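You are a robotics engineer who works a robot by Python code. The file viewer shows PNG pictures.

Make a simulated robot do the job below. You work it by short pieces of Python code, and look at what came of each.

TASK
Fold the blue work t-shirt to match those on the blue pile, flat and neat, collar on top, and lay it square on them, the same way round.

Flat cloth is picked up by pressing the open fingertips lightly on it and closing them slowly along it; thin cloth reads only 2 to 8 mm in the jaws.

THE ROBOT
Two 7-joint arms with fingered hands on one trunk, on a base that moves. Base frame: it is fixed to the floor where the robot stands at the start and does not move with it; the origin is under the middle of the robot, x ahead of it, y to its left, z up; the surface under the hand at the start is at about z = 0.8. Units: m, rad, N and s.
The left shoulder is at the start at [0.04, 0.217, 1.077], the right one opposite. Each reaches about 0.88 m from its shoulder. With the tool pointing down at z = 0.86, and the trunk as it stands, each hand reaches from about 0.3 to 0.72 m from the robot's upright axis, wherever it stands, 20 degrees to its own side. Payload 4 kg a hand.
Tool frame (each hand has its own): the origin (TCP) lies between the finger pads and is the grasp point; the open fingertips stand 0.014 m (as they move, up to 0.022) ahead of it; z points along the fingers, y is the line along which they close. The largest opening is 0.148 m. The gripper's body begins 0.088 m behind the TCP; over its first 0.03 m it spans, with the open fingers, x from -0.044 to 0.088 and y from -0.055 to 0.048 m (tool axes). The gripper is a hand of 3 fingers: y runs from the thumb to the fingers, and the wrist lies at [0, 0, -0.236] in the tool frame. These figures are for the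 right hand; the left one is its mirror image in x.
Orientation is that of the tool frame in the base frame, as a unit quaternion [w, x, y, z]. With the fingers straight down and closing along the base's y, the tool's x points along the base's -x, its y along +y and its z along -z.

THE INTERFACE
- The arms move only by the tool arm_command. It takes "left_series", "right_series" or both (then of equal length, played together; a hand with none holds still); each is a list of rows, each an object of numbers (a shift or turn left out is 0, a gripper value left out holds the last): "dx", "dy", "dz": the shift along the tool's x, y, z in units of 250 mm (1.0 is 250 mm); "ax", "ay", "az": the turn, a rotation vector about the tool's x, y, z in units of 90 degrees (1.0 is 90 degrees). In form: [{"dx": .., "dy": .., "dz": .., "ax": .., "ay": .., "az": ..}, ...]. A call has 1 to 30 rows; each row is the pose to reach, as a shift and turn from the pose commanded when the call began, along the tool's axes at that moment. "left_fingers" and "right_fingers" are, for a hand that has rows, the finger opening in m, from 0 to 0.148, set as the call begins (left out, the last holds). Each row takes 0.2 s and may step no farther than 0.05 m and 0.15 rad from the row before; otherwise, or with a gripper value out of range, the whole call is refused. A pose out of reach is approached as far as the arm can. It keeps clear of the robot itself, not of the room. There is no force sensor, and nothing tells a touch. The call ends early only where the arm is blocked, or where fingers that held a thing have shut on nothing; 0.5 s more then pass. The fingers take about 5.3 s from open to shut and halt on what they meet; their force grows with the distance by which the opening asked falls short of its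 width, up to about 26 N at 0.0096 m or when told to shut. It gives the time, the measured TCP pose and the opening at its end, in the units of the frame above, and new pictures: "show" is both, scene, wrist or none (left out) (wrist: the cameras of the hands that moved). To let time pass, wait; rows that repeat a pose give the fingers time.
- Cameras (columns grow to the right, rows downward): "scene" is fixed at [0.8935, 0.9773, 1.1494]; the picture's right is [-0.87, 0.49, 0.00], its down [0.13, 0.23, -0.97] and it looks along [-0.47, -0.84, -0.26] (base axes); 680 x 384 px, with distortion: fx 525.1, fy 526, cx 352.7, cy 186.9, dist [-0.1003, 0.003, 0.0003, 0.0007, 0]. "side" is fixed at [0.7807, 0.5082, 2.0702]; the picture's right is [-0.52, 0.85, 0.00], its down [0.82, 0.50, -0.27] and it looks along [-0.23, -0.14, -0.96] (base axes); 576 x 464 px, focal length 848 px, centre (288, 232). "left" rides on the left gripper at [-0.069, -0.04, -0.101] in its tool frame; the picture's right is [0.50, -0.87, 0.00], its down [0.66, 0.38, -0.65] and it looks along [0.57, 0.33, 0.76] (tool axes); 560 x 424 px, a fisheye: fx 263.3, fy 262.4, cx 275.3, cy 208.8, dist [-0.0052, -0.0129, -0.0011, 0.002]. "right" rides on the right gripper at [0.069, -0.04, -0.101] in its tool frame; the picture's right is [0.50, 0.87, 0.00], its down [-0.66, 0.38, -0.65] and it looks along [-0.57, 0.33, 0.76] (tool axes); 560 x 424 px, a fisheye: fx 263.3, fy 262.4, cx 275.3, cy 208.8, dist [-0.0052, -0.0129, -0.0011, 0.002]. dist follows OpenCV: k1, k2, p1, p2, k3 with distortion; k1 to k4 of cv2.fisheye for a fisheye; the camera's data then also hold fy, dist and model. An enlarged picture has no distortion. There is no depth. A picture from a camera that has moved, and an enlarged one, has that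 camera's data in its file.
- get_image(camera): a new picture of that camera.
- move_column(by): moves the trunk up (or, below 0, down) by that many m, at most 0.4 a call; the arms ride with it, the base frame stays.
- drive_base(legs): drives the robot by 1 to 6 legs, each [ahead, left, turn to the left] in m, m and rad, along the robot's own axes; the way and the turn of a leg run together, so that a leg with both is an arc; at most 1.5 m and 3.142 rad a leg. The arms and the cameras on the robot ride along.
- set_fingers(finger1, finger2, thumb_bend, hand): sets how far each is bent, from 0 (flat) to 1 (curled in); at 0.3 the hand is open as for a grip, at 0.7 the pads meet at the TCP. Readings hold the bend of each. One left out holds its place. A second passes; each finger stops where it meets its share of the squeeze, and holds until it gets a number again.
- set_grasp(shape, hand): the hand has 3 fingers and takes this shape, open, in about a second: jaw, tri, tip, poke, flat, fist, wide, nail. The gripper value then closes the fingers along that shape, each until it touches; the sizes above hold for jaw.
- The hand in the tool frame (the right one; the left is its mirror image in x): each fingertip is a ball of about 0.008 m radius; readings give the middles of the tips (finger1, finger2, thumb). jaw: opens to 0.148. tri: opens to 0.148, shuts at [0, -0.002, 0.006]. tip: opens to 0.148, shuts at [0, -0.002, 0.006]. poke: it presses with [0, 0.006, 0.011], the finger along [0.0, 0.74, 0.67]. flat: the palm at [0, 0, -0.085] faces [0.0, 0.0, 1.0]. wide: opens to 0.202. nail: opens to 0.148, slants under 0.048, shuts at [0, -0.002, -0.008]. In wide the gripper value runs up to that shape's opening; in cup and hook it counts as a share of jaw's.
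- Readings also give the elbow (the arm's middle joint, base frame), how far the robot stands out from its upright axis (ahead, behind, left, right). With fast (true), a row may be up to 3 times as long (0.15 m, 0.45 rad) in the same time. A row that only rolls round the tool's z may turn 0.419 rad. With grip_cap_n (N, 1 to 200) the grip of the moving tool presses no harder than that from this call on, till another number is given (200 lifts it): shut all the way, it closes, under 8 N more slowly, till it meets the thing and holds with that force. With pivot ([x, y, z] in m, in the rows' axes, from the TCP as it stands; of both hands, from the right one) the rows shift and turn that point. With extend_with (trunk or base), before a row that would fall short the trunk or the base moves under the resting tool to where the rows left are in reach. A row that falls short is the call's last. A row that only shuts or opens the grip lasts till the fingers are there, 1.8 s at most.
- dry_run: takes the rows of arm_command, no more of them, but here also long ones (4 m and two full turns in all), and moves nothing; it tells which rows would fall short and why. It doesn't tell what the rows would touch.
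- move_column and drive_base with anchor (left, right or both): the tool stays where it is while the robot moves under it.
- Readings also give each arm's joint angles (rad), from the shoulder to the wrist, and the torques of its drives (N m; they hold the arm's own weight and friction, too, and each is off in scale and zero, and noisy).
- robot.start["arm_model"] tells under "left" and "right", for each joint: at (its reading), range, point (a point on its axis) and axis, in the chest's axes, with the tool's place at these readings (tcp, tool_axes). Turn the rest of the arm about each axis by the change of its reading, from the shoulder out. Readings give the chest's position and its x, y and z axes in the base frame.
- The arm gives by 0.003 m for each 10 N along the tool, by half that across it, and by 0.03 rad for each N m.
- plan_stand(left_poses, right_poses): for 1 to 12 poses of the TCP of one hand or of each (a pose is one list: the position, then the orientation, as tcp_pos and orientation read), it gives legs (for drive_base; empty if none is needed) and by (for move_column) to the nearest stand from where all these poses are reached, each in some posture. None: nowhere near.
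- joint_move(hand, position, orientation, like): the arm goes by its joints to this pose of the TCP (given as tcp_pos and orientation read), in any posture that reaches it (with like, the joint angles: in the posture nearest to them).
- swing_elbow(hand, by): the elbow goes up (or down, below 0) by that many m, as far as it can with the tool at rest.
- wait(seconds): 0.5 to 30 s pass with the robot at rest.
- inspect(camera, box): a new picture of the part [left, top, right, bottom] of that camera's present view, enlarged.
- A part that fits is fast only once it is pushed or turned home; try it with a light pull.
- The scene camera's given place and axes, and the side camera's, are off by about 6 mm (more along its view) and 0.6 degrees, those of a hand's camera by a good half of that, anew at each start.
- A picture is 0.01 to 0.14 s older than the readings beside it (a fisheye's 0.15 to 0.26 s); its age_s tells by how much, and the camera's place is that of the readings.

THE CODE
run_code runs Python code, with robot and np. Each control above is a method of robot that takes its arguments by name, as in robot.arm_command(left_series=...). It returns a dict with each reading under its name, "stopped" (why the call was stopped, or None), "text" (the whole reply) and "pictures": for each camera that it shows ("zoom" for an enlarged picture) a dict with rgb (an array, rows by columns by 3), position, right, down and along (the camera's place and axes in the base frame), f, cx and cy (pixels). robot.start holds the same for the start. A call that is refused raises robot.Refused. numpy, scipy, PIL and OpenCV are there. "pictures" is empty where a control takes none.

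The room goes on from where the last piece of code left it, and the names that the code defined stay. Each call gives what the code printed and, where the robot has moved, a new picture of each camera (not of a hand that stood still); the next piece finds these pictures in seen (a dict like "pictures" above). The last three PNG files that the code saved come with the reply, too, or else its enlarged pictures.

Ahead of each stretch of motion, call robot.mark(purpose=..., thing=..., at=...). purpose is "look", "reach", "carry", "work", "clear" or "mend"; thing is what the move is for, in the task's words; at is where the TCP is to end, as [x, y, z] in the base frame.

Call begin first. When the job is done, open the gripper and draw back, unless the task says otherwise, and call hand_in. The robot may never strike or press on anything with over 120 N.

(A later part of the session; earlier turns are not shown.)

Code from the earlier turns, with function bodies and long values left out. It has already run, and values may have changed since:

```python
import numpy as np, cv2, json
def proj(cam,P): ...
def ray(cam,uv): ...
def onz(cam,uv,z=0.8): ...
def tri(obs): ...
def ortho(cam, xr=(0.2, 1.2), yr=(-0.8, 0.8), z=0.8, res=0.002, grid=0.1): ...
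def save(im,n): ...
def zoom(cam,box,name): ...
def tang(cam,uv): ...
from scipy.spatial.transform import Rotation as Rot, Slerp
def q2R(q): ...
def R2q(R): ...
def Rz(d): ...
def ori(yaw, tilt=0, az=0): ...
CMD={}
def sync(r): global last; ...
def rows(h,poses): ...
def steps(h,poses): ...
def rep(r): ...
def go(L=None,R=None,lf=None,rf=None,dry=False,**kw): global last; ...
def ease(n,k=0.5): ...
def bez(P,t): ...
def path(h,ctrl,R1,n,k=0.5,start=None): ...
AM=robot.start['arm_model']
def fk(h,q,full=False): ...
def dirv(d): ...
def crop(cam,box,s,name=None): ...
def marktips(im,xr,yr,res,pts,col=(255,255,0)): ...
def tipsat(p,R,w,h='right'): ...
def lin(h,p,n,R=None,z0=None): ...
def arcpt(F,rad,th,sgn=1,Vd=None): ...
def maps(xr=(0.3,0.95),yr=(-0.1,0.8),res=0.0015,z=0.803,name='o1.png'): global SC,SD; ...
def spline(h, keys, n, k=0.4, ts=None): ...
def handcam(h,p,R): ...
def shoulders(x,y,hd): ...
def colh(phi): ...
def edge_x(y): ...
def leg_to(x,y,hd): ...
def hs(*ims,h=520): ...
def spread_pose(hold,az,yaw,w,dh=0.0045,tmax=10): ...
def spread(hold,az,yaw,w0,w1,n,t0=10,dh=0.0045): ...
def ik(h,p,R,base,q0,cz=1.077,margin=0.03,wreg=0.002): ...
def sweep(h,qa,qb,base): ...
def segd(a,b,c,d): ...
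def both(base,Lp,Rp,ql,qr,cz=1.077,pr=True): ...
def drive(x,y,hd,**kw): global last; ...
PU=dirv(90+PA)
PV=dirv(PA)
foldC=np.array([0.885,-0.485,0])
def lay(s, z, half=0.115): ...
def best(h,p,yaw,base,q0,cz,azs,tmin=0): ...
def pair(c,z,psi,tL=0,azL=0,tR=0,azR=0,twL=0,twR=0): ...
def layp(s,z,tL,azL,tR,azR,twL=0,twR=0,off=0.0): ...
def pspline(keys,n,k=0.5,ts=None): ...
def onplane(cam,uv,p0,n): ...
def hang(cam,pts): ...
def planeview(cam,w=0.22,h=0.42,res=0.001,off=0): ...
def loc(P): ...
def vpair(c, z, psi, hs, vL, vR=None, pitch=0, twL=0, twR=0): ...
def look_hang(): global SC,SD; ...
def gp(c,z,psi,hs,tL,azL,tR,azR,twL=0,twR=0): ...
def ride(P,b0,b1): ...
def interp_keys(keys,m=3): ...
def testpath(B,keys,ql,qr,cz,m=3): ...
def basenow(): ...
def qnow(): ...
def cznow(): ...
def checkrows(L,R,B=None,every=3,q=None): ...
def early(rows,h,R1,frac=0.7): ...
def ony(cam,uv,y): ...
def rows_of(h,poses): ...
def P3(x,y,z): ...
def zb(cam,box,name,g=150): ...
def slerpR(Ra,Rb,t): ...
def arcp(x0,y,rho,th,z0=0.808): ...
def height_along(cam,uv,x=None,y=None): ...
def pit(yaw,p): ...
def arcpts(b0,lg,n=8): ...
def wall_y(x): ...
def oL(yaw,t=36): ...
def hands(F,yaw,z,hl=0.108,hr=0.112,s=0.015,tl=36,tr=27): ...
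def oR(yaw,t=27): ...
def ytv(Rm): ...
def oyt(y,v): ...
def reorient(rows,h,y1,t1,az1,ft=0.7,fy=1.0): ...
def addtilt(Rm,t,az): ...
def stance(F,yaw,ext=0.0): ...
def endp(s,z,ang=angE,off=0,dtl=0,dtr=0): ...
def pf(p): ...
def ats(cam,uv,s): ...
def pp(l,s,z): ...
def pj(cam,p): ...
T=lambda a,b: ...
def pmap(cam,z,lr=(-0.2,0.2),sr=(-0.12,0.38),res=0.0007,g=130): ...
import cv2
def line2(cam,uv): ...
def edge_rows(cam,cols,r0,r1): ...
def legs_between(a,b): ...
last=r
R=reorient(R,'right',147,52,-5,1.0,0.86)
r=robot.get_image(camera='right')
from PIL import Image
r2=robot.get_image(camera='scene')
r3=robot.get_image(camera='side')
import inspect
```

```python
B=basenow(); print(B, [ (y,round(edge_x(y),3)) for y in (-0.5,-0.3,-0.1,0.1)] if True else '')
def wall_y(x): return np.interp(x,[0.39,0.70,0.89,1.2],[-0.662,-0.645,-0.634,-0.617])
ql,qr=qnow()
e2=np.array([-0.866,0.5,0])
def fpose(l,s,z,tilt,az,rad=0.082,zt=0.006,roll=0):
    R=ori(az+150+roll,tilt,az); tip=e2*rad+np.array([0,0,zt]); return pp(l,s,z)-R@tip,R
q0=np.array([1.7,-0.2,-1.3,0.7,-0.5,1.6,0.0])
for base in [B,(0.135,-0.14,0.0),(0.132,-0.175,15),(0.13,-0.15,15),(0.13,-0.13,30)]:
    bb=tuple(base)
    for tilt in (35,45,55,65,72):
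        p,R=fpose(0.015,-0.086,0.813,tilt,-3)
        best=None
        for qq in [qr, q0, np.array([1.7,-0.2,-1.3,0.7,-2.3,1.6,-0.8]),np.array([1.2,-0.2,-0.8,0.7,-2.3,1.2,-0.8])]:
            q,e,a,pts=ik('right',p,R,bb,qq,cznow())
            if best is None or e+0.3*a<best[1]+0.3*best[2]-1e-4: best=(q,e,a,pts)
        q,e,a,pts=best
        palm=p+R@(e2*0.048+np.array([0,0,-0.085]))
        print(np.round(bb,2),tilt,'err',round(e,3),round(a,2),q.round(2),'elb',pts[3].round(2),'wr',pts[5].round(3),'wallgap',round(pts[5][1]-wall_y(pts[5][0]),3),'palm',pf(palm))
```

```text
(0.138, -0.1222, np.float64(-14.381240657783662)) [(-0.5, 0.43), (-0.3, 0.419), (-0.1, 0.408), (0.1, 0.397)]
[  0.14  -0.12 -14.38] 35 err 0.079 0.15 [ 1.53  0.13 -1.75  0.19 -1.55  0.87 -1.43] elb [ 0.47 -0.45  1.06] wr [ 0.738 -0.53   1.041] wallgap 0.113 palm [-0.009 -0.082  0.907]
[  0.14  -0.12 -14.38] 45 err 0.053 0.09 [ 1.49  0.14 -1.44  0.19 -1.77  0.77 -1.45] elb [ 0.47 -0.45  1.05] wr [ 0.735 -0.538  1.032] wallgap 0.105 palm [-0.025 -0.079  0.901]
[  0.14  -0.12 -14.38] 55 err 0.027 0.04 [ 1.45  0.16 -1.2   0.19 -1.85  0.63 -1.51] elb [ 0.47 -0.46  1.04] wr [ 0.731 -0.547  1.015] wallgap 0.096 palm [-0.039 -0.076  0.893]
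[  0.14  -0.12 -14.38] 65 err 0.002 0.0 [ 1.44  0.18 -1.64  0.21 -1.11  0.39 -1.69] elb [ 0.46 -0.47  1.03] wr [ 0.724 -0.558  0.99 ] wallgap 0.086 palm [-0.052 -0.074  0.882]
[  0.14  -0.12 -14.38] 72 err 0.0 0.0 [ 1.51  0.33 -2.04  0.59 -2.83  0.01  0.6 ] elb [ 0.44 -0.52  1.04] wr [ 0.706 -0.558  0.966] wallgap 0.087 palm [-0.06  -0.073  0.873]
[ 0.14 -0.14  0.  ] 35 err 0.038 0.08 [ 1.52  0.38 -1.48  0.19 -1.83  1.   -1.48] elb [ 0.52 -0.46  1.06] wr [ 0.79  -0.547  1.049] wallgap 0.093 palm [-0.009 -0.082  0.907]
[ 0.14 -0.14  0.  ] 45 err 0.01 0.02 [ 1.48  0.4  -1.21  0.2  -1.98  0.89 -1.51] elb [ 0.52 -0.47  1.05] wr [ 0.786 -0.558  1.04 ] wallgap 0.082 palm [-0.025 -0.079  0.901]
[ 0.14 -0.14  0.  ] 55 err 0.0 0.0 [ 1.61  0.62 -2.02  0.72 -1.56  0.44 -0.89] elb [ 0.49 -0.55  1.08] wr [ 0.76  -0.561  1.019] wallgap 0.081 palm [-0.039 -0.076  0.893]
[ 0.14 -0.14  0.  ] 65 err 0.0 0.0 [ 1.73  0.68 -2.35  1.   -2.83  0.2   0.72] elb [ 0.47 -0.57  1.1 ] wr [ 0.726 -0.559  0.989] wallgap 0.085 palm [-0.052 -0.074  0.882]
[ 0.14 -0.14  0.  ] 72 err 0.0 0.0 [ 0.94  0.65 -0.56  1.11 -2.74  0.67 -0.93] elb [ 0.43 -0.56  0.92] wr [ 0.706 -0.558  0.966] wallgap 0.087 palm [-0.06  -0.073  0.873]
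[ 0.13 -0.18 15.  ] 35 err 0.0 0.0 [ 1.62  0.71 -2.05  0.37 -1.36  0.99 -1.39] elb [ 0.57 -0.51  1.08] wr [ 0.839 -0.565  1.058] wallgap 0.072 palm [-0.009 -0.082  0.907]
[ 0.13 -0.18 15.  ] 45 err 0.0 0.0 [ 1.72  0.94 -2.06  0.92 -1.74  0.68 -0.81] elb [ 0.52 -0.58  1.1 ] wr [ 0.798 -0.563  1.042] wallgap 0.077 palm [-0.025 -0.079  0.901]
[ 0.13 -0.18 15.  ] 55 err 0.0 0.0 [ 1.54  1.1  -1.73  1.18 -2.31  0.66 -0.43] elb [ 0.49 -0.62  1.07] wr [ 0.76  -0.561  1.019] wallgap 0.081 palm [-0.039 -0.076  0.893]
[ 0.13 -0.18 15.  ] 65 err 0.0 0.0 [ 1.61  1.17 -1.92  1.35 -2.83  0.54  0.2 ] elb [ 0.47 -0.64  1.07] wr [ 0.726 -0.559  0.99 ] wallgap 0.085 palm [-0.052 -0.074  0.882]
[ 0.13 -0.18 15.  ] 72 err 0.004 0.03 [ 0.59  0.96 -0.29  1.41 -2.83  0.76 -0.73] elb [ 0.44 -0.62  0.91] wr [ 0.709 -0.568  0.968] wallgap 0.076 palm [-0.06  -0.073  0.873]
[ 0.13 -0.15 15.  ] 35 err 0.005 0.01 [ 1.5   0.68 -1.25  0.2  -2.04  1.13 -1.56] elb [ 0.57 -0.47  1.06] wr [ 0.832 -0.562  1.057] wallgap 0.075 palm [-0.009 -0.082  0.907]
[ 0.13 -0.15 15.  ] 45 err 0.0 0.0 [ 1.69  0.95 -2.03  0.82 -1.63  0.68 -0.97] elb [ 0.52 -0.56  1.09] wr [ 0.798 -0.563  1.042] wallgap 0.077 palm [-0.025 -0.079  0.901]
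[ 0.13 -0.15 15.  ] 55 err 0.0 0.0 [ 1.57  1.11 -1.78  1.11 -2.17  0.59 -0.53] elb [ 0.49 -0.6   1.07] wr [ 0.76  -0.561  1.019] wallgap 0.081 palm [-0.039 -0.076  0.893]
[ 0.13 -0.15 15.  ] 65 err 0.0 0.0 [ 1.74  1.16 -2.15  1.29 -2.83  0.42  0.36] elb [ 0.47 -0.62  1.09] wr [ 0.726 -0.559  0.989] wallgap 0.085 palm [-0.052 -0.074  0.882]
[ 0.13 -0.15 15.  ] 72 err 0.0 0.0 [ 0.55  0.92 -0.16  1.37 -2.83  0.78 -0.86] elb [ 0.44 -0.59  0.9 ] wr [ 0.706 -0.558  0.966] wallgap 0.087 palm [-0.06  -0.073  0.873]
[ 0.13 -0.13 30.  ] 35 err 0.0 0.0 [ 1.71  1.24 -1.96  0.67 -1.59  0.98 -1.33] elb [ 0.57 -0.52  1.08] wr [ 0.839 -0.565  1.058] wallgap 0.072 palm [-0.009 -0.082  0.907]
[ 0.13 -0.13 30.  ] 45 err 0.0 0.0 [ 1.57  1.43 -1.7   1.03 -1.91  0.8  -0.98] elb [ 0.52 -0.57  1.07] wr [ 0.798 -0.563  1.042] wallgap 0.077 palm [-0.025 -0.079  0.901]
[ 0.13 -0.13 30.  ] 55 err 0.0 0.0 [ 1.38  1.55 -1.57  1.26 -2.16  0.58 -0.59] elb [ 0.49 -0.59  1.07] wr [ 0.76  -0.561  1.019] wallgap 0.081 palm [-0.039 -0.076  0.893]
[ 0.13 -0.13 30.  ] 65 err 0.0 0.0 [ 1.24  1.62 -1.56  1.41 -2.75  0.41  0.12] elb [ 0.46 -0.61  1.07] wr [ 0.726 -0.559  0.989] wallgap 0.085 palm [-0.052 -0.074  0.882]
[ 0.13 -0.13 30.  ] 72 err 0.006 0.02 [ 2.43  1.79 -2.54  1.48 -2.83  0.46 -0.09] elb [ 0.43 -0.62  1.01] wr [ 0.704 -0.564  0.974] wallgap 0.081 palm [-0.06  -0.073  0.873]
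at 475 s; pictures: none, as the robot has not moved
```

```python
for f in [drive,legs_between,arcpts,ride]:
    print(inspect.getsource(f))
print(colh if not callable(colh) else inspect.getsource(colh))
def push_pose(l,s,z,tilt=37,lean=7,rad=0.082,zt=0.006):
    R=Rot.from_rotvec(-PV*np.radians(lean)).as_matrix()@ori(157,tilt,7)
    return pp(l,s,z)-R@(e2*rad+np.array([0,0,zt])),R
for bb in [(0.135,-0.15,15),(0.132,-0.175,15),(0.132,-0.15,20)]:
  for (s,z,ln) in [(-0.09,0.93,7),(-0.09,0.815,7),(-0.022,0.815,1)]:
    for tilt in (38,42):
        p,R=push_pose(0.012,s,z,tilt,ln)
        q,e,a,pts=ik('right',p,R,bb,np.array([1.62,0.71,-2.05,0.5,-1.36,0.99,-1.39]),cznow())
        palm=p+R@np.array([0,0,-0.085]); pe=p+R@(e2*0.048+np.array([0,0,-0.085]))
        print(bb,s,z,tilt,'err',round(e,3),q.round(2),'elb',pts[3].round(2),'wr',pf(pts[5]),'gap',round(pts[5][1]-wall_y(pts[5][0]),3),'palm',pf(palm),'edge',pf(pe))
print(AM['right']['range'])
```

```text
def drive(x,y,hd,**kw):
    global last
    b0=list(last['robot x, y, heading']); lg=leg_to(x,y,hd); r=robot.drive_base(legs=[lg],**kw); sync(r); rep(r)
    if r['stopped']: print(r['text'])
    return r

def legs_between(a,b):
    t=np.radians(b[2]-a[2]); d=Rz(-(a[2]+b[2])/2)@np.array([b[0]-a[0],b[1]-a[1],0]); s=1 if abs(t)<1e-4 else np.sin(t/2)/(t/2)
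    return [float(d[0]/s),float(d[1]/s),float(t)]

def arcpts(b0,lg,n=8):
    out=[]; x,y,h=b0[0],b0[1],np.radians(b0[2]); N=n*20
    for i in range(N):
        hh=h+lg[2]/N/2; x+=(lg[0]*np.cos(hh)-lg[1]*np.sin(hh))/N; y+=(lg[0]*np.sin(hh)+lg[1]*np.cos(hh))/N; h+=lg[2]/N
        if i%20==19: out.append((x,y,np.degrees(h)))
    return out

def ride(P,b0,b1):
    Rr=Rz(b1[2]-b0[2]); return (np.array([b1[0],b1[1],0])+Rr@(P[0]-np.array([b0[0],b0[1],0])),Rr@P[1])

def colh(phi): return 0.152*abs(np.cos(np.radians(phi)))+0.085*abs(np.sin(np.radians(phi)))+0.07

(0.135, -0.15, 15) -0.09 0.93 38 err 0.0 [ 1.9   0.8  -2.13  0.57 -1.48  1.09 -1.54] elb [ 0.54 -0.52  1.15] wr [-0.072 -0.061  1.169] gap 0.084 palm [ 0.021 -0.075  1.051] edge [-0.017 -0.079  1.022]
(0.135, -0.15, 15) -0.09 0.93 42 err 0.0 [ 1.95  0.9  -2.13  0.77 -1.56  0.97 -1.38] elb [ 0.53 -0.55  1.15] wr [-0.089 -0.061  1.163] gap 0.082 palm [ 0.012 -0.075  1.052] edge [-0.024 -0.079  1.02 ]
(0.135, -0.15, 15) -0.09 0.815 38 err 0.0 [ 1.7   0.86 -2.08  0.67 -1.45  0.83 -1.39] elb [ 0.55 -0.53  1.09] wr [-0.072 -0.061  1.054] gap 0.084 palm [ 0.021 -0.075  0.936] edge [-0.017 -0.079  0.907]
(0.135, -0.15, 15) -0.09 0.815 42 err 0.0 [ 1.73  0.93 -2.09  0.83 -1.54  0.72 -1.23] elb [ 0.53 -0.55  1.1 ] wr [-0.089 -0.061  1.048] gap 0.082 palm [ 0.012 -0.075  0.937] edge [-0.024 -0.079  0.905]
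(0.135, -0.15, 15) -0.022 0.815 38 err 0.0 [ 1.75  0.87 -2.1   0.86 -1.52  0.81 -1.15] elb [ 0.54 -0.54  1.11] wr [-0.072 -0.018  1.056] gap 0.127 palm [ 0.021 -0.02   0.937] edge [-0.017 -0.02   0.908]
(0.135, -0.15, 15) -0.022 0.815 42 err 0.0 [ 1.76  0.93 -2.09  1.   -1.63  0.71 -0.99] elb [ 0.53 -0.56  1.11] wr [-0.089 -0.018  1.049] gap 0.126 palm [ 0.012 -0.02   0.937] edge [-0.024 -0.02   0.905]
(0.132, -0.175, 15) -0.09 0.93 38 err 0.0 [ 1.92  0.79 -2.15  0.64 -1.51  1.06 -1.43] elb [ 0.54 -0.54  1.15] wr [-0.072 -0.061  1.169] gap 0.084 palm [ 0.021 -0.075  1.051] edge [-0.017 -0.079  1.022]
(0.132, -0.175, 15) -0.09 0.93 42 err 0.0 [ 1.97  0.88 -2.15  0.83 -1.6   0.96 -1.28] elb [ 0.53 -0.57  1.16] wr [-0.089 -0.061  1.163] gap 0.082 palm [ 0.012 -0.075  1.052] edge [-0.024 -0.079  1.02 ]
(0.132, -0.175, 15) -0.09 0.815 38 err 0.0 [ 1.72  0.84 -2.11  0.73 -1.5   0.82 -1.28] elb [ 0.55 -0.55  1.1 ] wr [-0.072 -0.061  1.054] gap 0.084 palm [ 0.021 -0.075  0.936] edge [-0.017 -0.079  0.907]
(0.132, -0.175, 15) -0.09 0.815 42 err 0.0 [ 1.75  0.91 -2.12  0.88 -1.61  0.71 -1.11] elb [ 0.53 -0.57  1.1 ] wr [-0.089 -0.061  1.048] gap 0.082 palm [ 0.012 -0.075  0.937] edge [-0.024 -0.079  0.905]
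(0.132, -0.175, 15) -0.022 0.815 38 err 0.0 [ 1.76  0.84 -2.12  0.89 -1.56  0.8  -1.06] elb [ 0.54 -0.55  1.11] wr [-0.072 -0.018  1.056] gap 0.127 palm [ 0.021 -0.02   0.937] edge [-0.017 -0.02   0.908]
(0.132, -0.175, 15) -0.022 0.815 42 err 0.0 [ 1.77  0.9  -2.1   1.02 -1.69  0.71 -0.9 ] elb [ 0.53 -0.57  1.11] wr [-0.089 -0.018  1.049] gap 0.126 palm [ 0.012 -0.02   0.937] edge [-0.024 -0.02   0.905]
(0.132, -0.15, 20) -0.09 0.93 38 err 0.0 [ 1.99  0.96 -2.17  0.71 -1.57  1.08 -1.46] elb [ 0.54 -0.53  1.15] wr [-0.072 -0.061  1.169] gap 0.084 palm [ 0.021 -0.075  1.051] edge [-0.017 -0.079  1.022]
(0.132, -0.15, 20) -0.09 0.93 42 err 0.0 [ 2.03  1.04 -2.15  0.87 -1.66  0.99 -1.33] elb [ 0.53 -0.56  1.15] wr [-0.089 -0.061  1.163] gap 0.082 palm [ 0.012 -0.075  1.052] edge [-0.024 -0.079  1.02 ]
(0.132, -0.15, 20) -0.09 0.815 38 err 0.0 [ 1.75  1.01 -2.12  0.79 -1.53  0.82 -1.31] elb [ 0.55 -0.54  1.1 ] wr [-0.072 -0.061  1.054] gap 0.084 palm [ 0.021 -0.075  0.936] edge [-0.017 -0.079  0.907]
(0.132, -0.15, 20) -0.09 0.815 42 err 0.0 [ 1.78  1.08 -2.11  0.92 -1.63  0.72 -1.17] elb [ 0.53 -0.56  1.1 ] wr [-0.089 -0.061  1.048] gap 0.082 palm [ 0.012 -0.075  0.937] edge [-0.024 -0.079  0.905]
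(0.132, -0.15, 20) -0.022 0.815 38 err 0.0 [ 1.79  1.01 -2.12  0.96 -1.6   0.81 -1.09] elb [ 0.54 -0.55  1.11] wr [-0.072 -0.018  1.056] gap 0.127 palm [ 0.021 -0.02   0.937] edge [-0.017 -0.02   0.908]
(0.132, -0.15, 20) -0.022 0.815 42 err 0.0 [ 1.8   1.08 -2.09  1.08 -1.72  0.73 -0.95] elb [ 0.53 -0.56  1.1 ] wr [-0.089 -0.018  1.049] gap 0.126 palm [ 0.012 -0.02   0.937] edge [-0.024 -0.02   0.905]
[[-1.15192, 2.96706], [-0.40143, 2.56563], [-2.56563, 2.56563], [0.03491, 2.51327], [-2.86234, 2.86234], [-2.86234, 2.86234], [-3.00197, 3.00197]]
at 475 s; pictures: none, as the robot has not moved
```

```python
hp,hR=push_pose(0.012,-0.085,0.925,38,7)
robot.mark(purpose='mend',thing='blue pile',at=[float(x) for x in hp])
r=drive(0.135,-0.14,15,anchor='right')
r=robot.set_fingers(finger2=0.3,hand='right'); last=r; print(r['text'])
```

```text
t 479.4 stopped None base [0.1383, -0.1406, 0.263] chest z 1.0746
left [0.4461, 0.2495, 1.0196] err mm [0. 0. 0.] rot 0.0 w 0.0281 
  tips [[-0.018, 0.0093, 0.0062], [0.0177, 0.0111, 0.005], [-0.0007, -0.023, 0.006]] 
  q [2.22, 1.009, -1.803, 1.995, -1.864, 2.135, -0.297] tq [8.86, -4.23, 6.77, -3.31, 0.08, -0.08, 0.09] elb [0.219, 0.408, 1.203]
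right [0.8118, -0.1489, 0.9997] err mm [0. 0. 0.] rot 0.0 w 0.142 
  tips [[0.013, 0.0126, 0.014], [-0.0155, 0.0086, 0.0138], [-0.0006, 0.0343, -0.0113]] 
  q [1.707, 0.581, -1.346, 1.487, -2.393, 1.855, 2.33] tq [18.18, -0.55, 6.62, 0.38, -0.12, -0.32, 0.04] elb [0.584, -0.428, 1.126]
t: 481.6
left_tcp_pos: [0.4462, 0.2495, 1.0196]
left_orientation: [-0.003, -0.601, 0.799, -0.001]
left_width: 0.0281
left_shape: jaw
left_bend: [0.63, 0.63, 0.62]
left_fingertips: [[-0.018, 0.0093, 0.0062], [0.0177, 0.0111, 0.005], [-0.0007, -0.023, 0.006]]
left_joint angles: [2.22, 1.007, -1.803, 1.995, -1.864, 2.135, -0.297]
left_joint torques: [8.99, -3.73, 6.52, -2.93, 0.09, -0.02, 0.01]
left_elbow: [0.219, 0.408, 1.203]
right_tcp_pos: [0.8129, -0.1483, 0.9994]
right_orientation: [0.202, 0.096, 0.968, 0.115]
right_width: 0.0203
right_shape: fingers
right_bend: [0.61, 0.3, 0.79]
right_fingertips: [[0.013, 0.0126, 0.014], [-0.0719, 0.0412, 0.0054], [-0.0006, 0.0343, -0.0113]]
right_joint angles: [1.707, 0.578, -1.346, 1.482, -2.393, 1.854, 2.327]
right_joint torques: [17.89, -1.61, 6.61, 0.42, -0.22, -0.31, 0.04]
right_elbow: [0.584, -0.427, 1.126]
trunk travel left (down, up): [-0.245, 0.261]
robot x, y, heading: [0.1383, -0.1406, 0.261]
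stands out: [0.74, 0.28, 0.58, 0.47]
chest position: [0.1425, -0.1389, 1.0746]
chest axes: [[0.9666, 0.2562, -0.0044], [-0.2562, 0.9666, -0.0006], [0.0041, 0.0018, 1.0]]
at 482 s; pictures: scene, right, left, side
```

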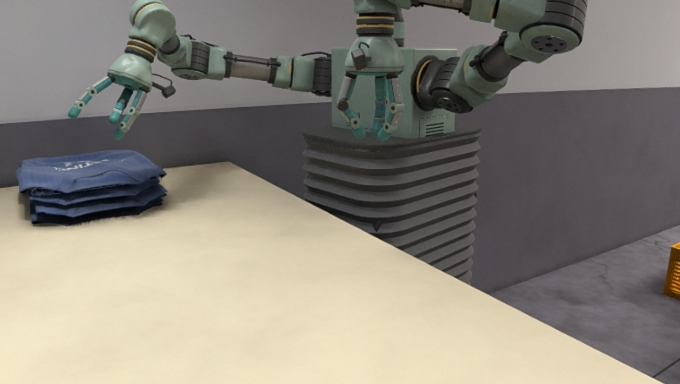

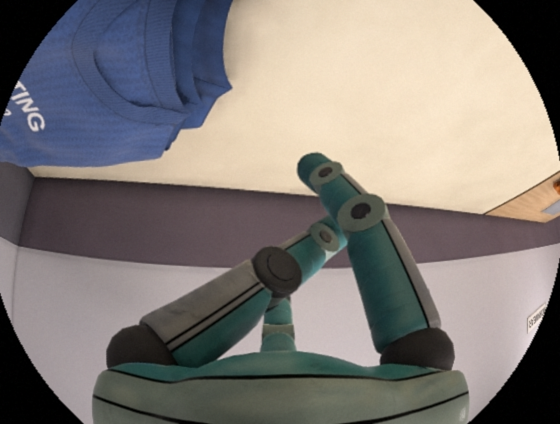

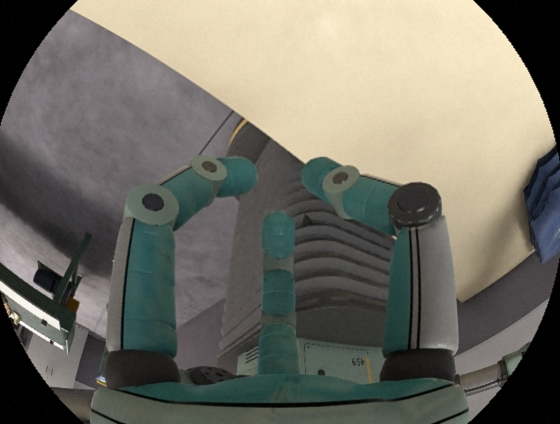

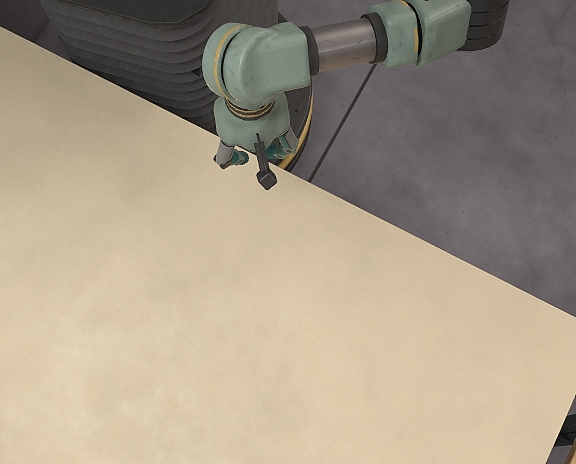

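```python
sync(last)
T2=np.array([-0.0719,0.0412,0.0054]); T1=np.array([0.013,0.0126,0.014])
def push_pose(l,s,z,tilt=38,lean=7):
    R=Rot.from_rotvec(-PV*np.radians(lean)).as_matrix()@ori(157,tilt,7)
    return pp(l,s,z)-R@T2,R
hp,hR=push_pose(0.012,-0.086,0.915,38,7)
y1,v1=ytv(hR); print(hp,y1,v1)
p0=CMD['right'][0]
n=26
base=path('right',[p0+P3(0.03,-0.08,0.01),P3(hp[0]-0.02,hp[1]+0.12,1.02),P3(hp[0],hp[1]+0.01,1.01),hp],hR,n,0.4)
RR=reorient(base,'right',y1,np.hypot(*v1),np.degrees(np.arctan2(v1[1],v1[0])),0.8,0.88)
q=qnow()[1]
for i,(p,R) in enumerate(RR):
    q,e,a,pts=ik('right',p,R,basenow(),q,cznow())
    cam=p+R@np.array([0.108,-0.063,-0.101]); t2=p+R@T2
    if i%2==1: print(i,p.round(3),'yaw',round(ytv(R)[0]),'tip',pf(t2),'camgap',round(cam[1]-wall_y(cam[0]),3),'e',round(e,3),q.round(2),'elb',pts[3].round(2))
go(R=RR,dry=True);
```

```text
[ 0.96811675 -0.55492342  0.96989429] 159.41293913991535 [38.52290436 -1.25496633]
1 [ 0.82  -0.167  1.002] yaw 1 tip [0.044 0.355 1.034] camgap 0.402 e 0.0 [ 1.73  0.61 -1.39  1.45 -2.36  1.81  2.09] elb [ 0.58 -0.44  1.13]
3 [ 0.832 -0.195  1.004] yaw 15 tip [0.043 0.343 1.035] camgap 0.35 e 0.0 [ 1.76  0.65 -1.44  1.44 -2.33  1.77  1.82] elb [ 0.57 -0.45  1.14]
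5 [ 0.848 -0.232  1.007] yaw 30 tip [0.04  0.32  1.031] camgap 0.292 e 0.0 [ 1.79  0.71 -1.49  1.42 -2.29  1.71  1.51] elb [ 0.57 -0.47  1.14]
7 [ 0.868 -0.276  1.009] yaw 45 tip [0.037 0.286 1.023] camgap 0.233 e 0.0 [ 1.81  0.76 -1.54  1.37 -2.26  1.65  1.15] elb [ 0.56 -0.49  1.15]
9 [ 0.889 -0.326  1.011] yaw 62 tip [0.032 0.24  1.012] camgap 0.178 e 0.0 [ 1.84  0.81 -1.59  1.29 -2.22  1.58  0.77] elb [ 0.55 -0.51  1.15]
11 [ 0.91  -0.376  1.011] yaw 79 tip [0.027 0.186 0.997] camgap 0.133 e 0.0 [ 1.85  0.85 -1.63  1.18 -2.17  1.51  0.37] elb [ 0.54 -0.52  1.15]
13 [ 0.929 -0.424  1.01 ] yaw 95 tip [0.022 0.128 0.981] camgap 0.102 e 0.0 [ 1.85  0.87 -1.65  1.06 -2.12  1.44 -0.03] elb [ 0.54 -0.53  1.14]
15 [ 0.944 -0.466  1.006] yaw 112 tip [0.018 0.07  0.965] camgap 0.084 e 0.0 [ 1.85  0.88 -1.67  0.94 -2.07  1.38 -0.43] elb [ 0.54 -0.53  1.14]
17 [ 0.955 -0.5    1.001] yaw 127 tip [0.014 0.016 0.951] camgap 0.081 e 0.0 [ 1.83  0.88 -1.68  0.83 -2.02  1.32 -0.79] elb [ 0.54 -0.53  1.14]
19 [ 0.962 -0.525  0.994] yaw 141 tip [ 0.013 -0.03   0.939] camgap 0.087 e 0.0 [ 1.81  0.87 -1.68  0.74 -1.98  1.26 -1.11] elb [ 0.54 -0.53  1.13]
21 [ 0.966 -0.542  0.986] yaw 154 tip [ 0.012 -0.066  0.931] camgap 0.099 e 0.0 [ 1.79  0.86 -1.68  0.67 -1.93  1.23 -1.39] elb [ 0.54 -0.52  1.13]
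23 [ 0.968 -0.551  0.978] yaw 159 tip [ 0.012 -0.082  0.923] camgap 0.101 e 0.0 [ 1.77  0.86 -1.67  0.62 -1.91  1.21 -1.52] elb [ 0.55 -0.52  1.12]
25 [ 0.968 -0.555  0.97 ] yaw 159 tip [ 0.012 -0.086  0.915] camgap 0.097 e 0.0 [ 1.75  0.86 -1.66  0.61 -1.9   1.2  -1.53] elb [ 0.55 -0.52  1.12]
[('right', (np.float64(0.0274), 0.151))]
every row is in reach
right fingertips at the last pose, as now bent (base frame): [[0.982, -0.572, 0.964], [0.908, -0.569, 0.915], [0.951, -0.586, 0.972]]
at 482 s; pictures: scene, side
```

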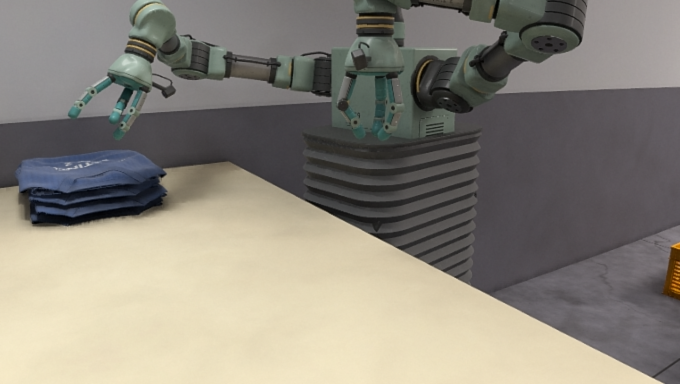

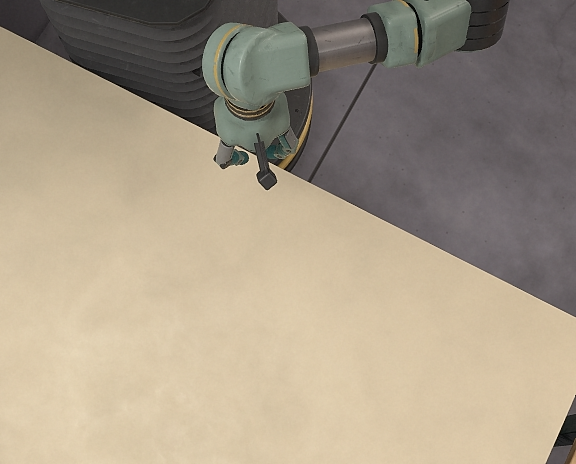

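```python
hp,hR=push_pose(0.012,-0.08,0.915,38,7)
n=28
base=path('right',[p0+P3(0.03,-0.08,0.01),P3(hp[0]-0.02,hp[1]+0.12,1.02),P3(hp[0],hp[1]+0.01,1.01),hp],hR,n,0.4)
RR=reorient(base,'right',y1,np.hypot(*v1),np.degrees(np.arctan2(v1[1],v1[0])),0.8,0.88)
print(steps('right',RR))
r=go(R=RR,show='wrist')
cam=robot.get_image(camera='right')['pictures']['right']; CH1=cam
print(cam['position'],pf(cam['position']))
im=cam['rgb'].astype(float); im=(255*np.clip(im/170,0,1)**0.8).astype(np.uint8); im=cv2.resize(im,None,fx=2.5,fy=2.5,interpolation=cv2.INTER_CUBIC)
def dot(im,P,c,k=2.5,rr=3):
    u=np.array(proj(cam,np.array(P).reshape(1,3))).reshape(-1)[:2]; cv2.circle(im,(int((u[0]+0.5)*k),int((u[1]+0.5)*k)),rr,c,-1)
for l in np.arange(-0.15,0.151,0.05):
    dot(im,pp(l,-0.068,0.85),(255,0,0)); dot(im,pp(l,-0.03,0.81),(0,255,0))
for x in np.arange(0.7,1.15,0.05): dot(im,P3(x,wall_y(x)+0.012,0.801),(255,255,0))
Image.fromarray(im).save('h1.png')
```

```text
(np.float64(0.025), 0.141)
t 488.4 stopped None base [0.1383, -0.1406, 0.261] chest z 1.0746
left [0.4464, 0.2484, 1.02] err mm [ 0.2 -1.1  0.4] rot 0.0 w 0.0281 
  tips [[-0.018, 0.0093, 0.0062], [0.0177, 0.0111, 0.005], [-0.0007, -0.023, 0.006]] 
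  q [2.22, 1.007, -1.803, 1.993, -1.864, 2.135, -0.297] tq [9.09, -3.77, 6.23, -3.16, 0.1, -0.07, 0.0] elb [0.219, 0.408, 1.203]
right [0.9668, -0.5488, 0.9703] err mm [-0.6  0.2  0.4] rot 0.004 w 0.0203 
  tips [[0.013, 0.0126, 0.014], [-0.0719, 0.0412, 0.0054], [-0.0006, 0.0343, -0.0113]] 
  q [1.773, 0.906, -1.686, 0.73, -1.93, 1.196, -1.443] tq [16.98, -2.92, 4.57, 0.63, -0.09, -0.36, 0.1] elb [0.538, -0.537, 1.122]
[ 0.9651 -0.5338  1.0979] [ 0.074 -0.058  1.098]
at 488 s; pictures: scene, right, side, h1.png
```

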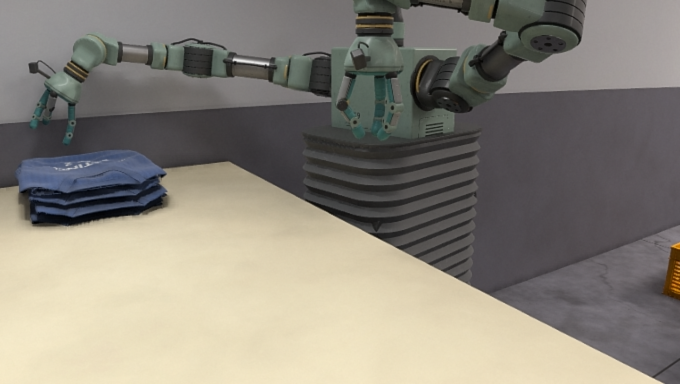

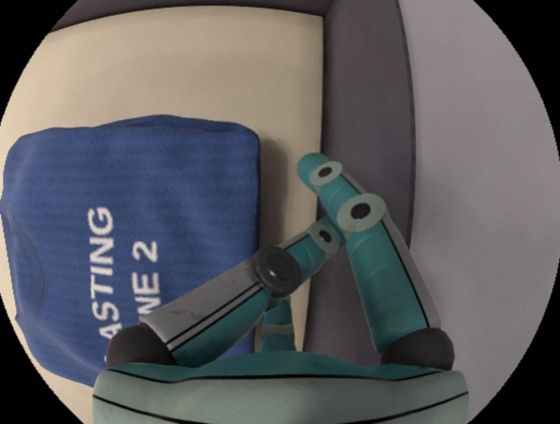

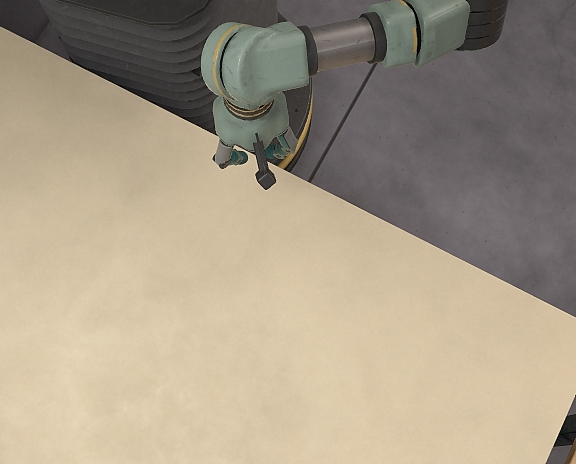

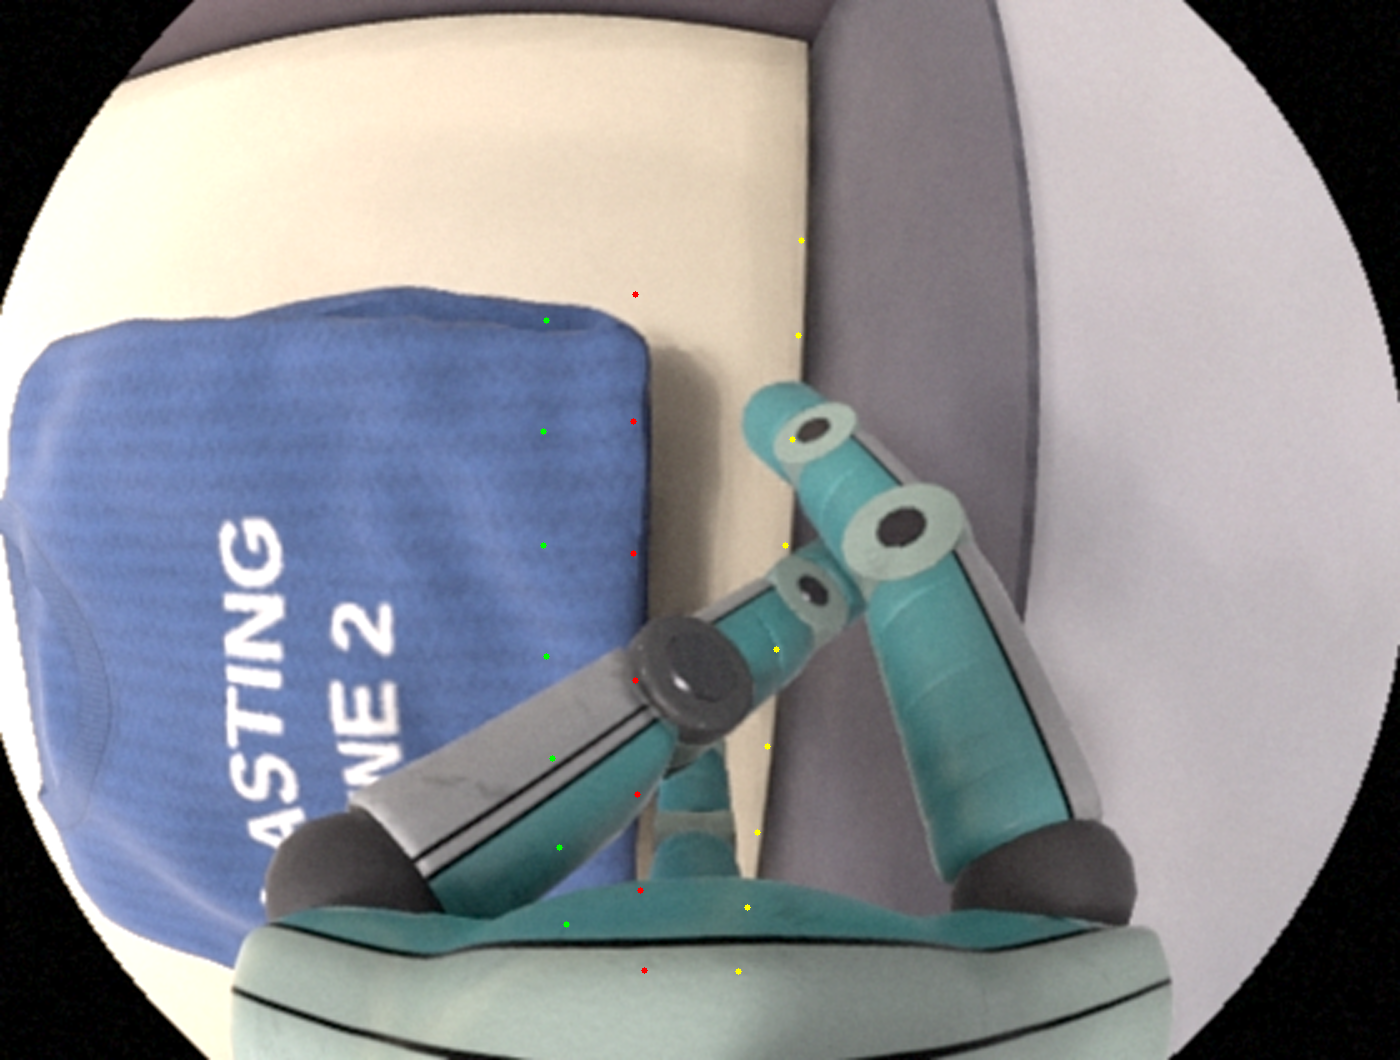

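```python
keys=[push_pose(0.012,-0.093,0.893,38,7),push_pose(0.012,-0.097,0.85,38,7),push_pose(0.012,-0.096,0.817,38,7),push_pose(0.012,-0.087,0.814,38,6),push_pose(0.012,-0.05,0.814,38,2)]
RR=spline('right',keys,22,0.3,ts=[0,0.13,0.3,0.48,0.6,1])
for p,R in RR[1::2]: print(pf(p+R@T2),end=' ')
print(steps('right',RR))
robot.mark(purpose='mend',thing='blue pile',at=[float(x) for x in RR[-1][0]])
r=go(R=RR)
cam=robot.get_image(camera='right')['pictures']['right']; CH2=cam
def showcam(cam,name,ss=(-0.04,)):
    im=cam['rgb'].astype(float); im=(255*np.clip(im/170,0,1)**0.8).astype(np.uint8); im=cv2.resize(im,None,fx=2.5,fy=2.5,interpolation=cv2.INTER_CUBIC)
    for l in np.arange(-0.15,0.151,0.05):
        for s in ss:
            u=np.array(proj(cam,pp(l,s,0.86).reshape(1,3))).reshape(-1)[:2]; cv2.circle(im,(int((u[0]+0.5)*2.5),int((u[1]+0.5)*2.5)),3,(255,0,0),-1)
    Image.fromarray(im).save(name)
showcam(cam,'h2.png')
z=zb('scene',[0,125,200,240],'z2.png',150)
```

```text
[ 0.012 -0.089  0.904] [ 0.012 -0.094  0.888] [ 0.012 -0.096  0.863] [ 0.012 -0.097  0.84 ] [ 0.012 -0.096  0.82 ] [ 0.012 -0.091  0.815] [ 0.012 -0.082  0.814] [ 0.012 -0.074  0.814] [ 0.012 -0.065  0.814] [ 0.012 -0.057  0.814] [ 0.012 -0.05   0.814] (np.float64(0.013), 0.009)
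t 493.5 stopped None base [0.1383, -0.1406, 0.261] chest z 1.0746
left [0.4464, 0.2483, 1.02] err mm [ 0.2 -1.2  0.4] rot 0.0 w 0.0281 
  tips [[-0.018, 0.0093, 0.0062], [0.0177, 0.0111, 0.005], [-0.0007, -0.023, 0.006]] 
  q [2.22, 1.007, -1.803, 1.993, -1.864, 2.135, -0.297] tq [8.98, -4.17, 6.41, -3.36, 0.16, -0.09, 0.07] elb [0.219, 0.408, 1.203]
right [0.9637, -0.5234, 0.8693] err mm [-0.6  0.6  0.1] rot 0.004 w 0.0203 
  tips [[0.013, 0.0126, 0.014], [-0.0726, 0.0373, 0.0057], [-0.0006, 0.0343, -0.0113]] 
  q [1.557, 0.934, -1.616, 0.82, -1.864, 1.005, -1.283] tq [17.0, -0.66, 5.16, 0.66, -0.03, -0.29, 0.11] elb [0.536, -0.545, 1.071]
z2.png {'position': array([0.894, 0.977, 1.149]), 'right': array([-0.872,  0.489,  0.   ]), 'down': array([ 0.127,  0.227, -0.966]), 'along': array([-0.472, -0.842, -0.261]), 'f': np.float64(1636.3), 'cx': np.float64(1160.2), 'cy': np.float64(207.2), 'age_s': np.float64(0.131), 'rgb': (385, 680, 3)}
at 493 s; pictures: scene, right, side, h2.png, z2.png
```

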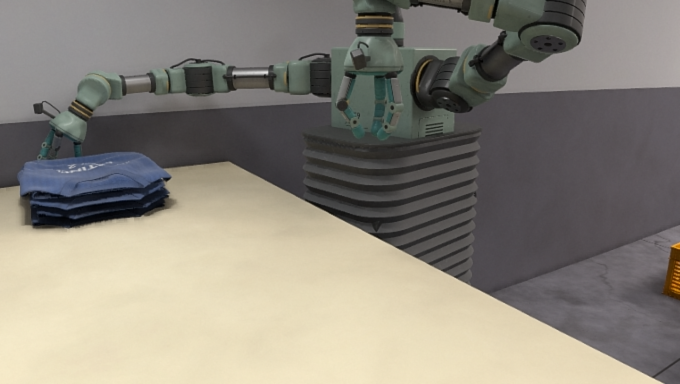

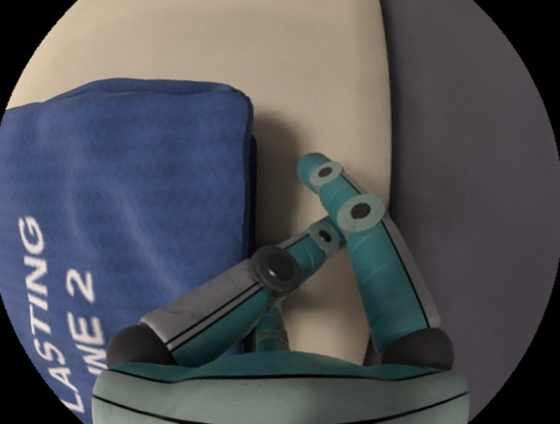

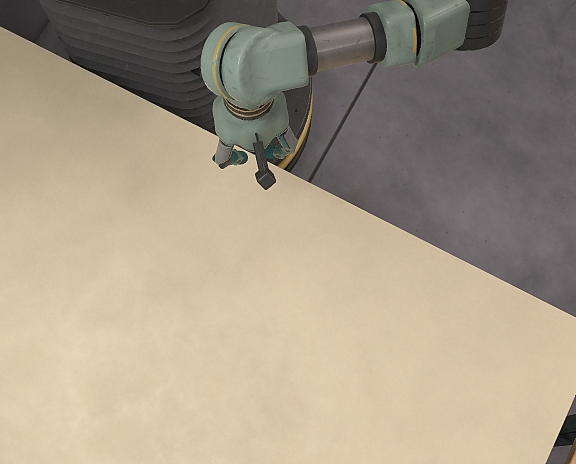

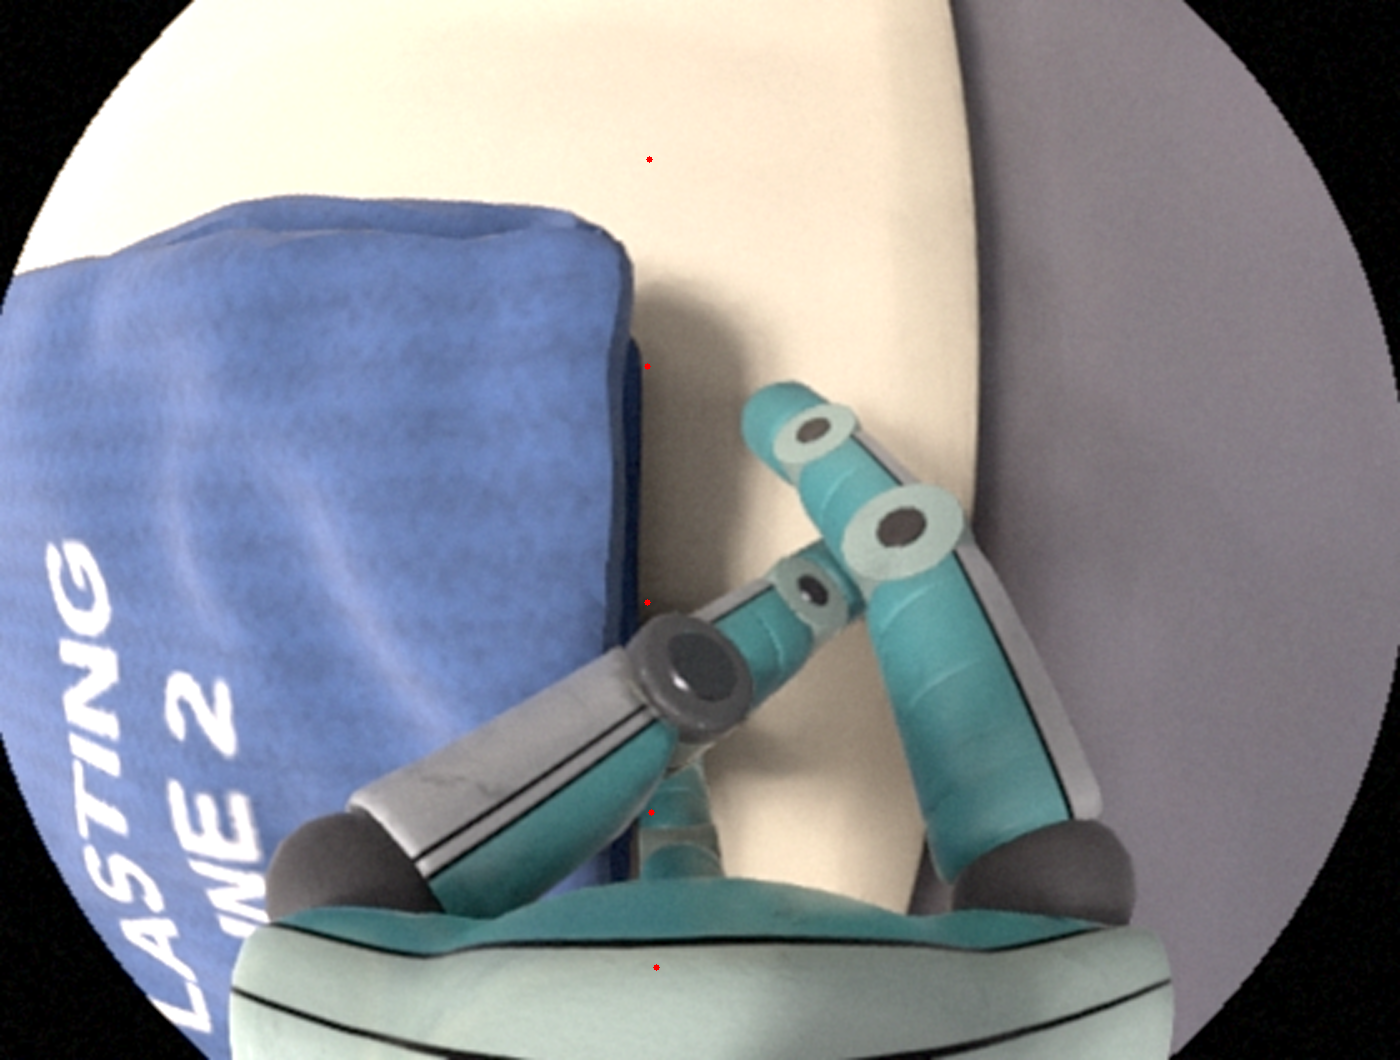

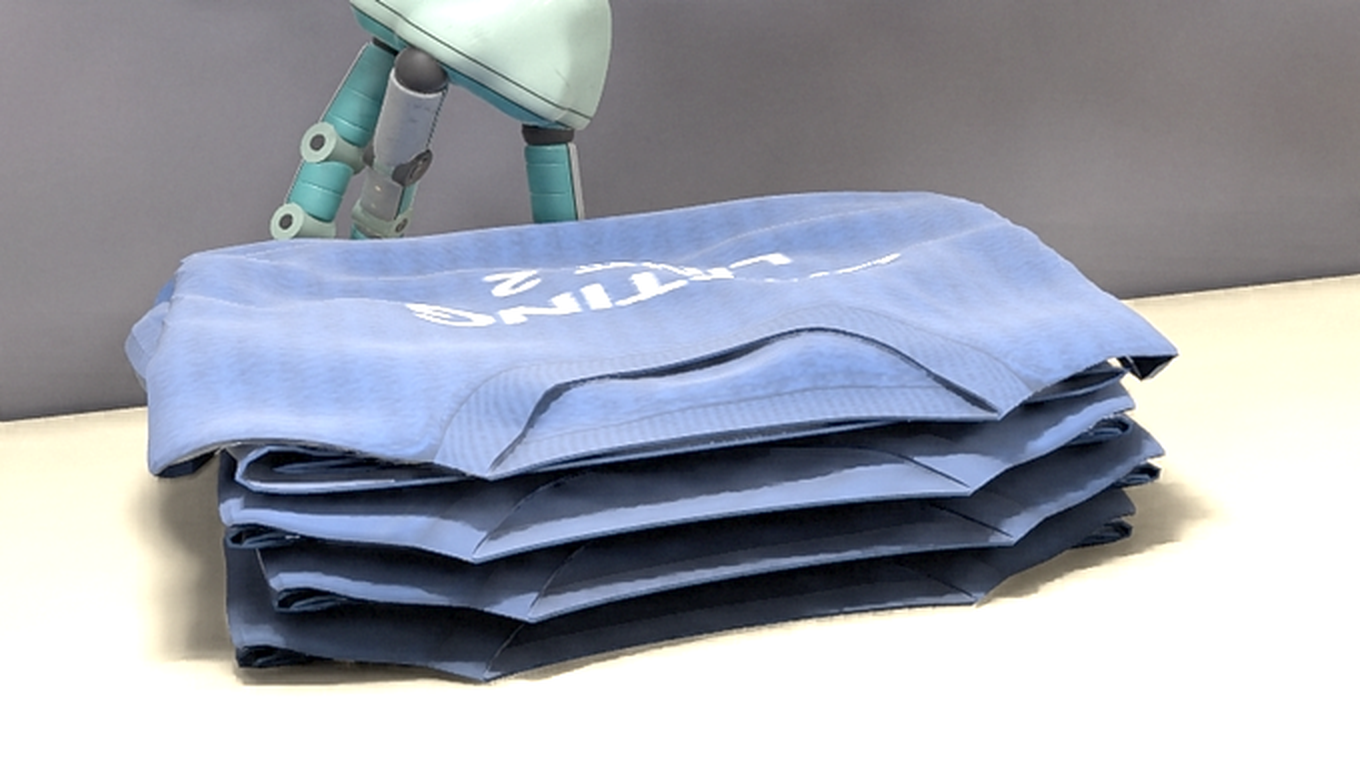

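```python
s0=robot.start['pictures']['scene']; s1=robot.get_image(camera='scene')['pictures']['scene']
def crop(c):
    im=c['rgb'][140:240,0:200].astype(float); im=(255*np.clip(im/150,0,1)**0.7).astype(np.uint8); im=cv2.resize(im,None,fx=7,fy=7,interpolation=cv2.INTER_CUBIC)
    for x in range(0,1400,100): cv2.line(im,(x,0),(x,700),(255,0,0),1); 
    for y in range(0,700,100): cv2.line(im,(0,y),(1400,y),(255,0,0),1)
    return im
Image.fromarray(np.vstack([crop(s0),crop(s1)])).save('cmp.png')
a=np.array(proj(s1,np.array([pp(0.06,0.33,0.81),pp(0.06,0.34,0.81),pp(0.07,0.33,0.81)]))); print((a[:,:2]-[0,140])*7)
import os; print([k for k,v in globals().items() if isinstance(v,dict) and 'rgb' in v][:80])
```

```text
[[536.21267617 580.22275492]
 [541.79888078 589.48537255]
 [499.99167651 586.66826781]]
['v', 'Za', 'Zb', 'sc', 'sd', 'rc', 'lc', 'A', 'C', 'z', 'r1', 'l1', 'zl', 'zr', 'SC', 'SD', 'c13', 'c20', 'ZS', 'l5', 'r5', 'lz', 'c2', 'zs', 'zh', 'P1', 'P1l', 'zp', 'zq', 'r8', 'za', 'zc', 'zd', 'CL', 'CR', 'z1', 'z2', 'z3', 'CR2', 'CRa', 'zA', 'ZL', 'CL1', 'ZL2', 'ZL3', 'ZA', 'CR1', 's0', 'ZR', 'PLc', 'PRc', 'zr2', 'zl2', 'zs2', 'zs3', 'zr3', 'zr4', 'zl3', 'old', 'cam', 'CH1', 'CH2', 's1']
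at 493 s; pictures: cmp.png
```

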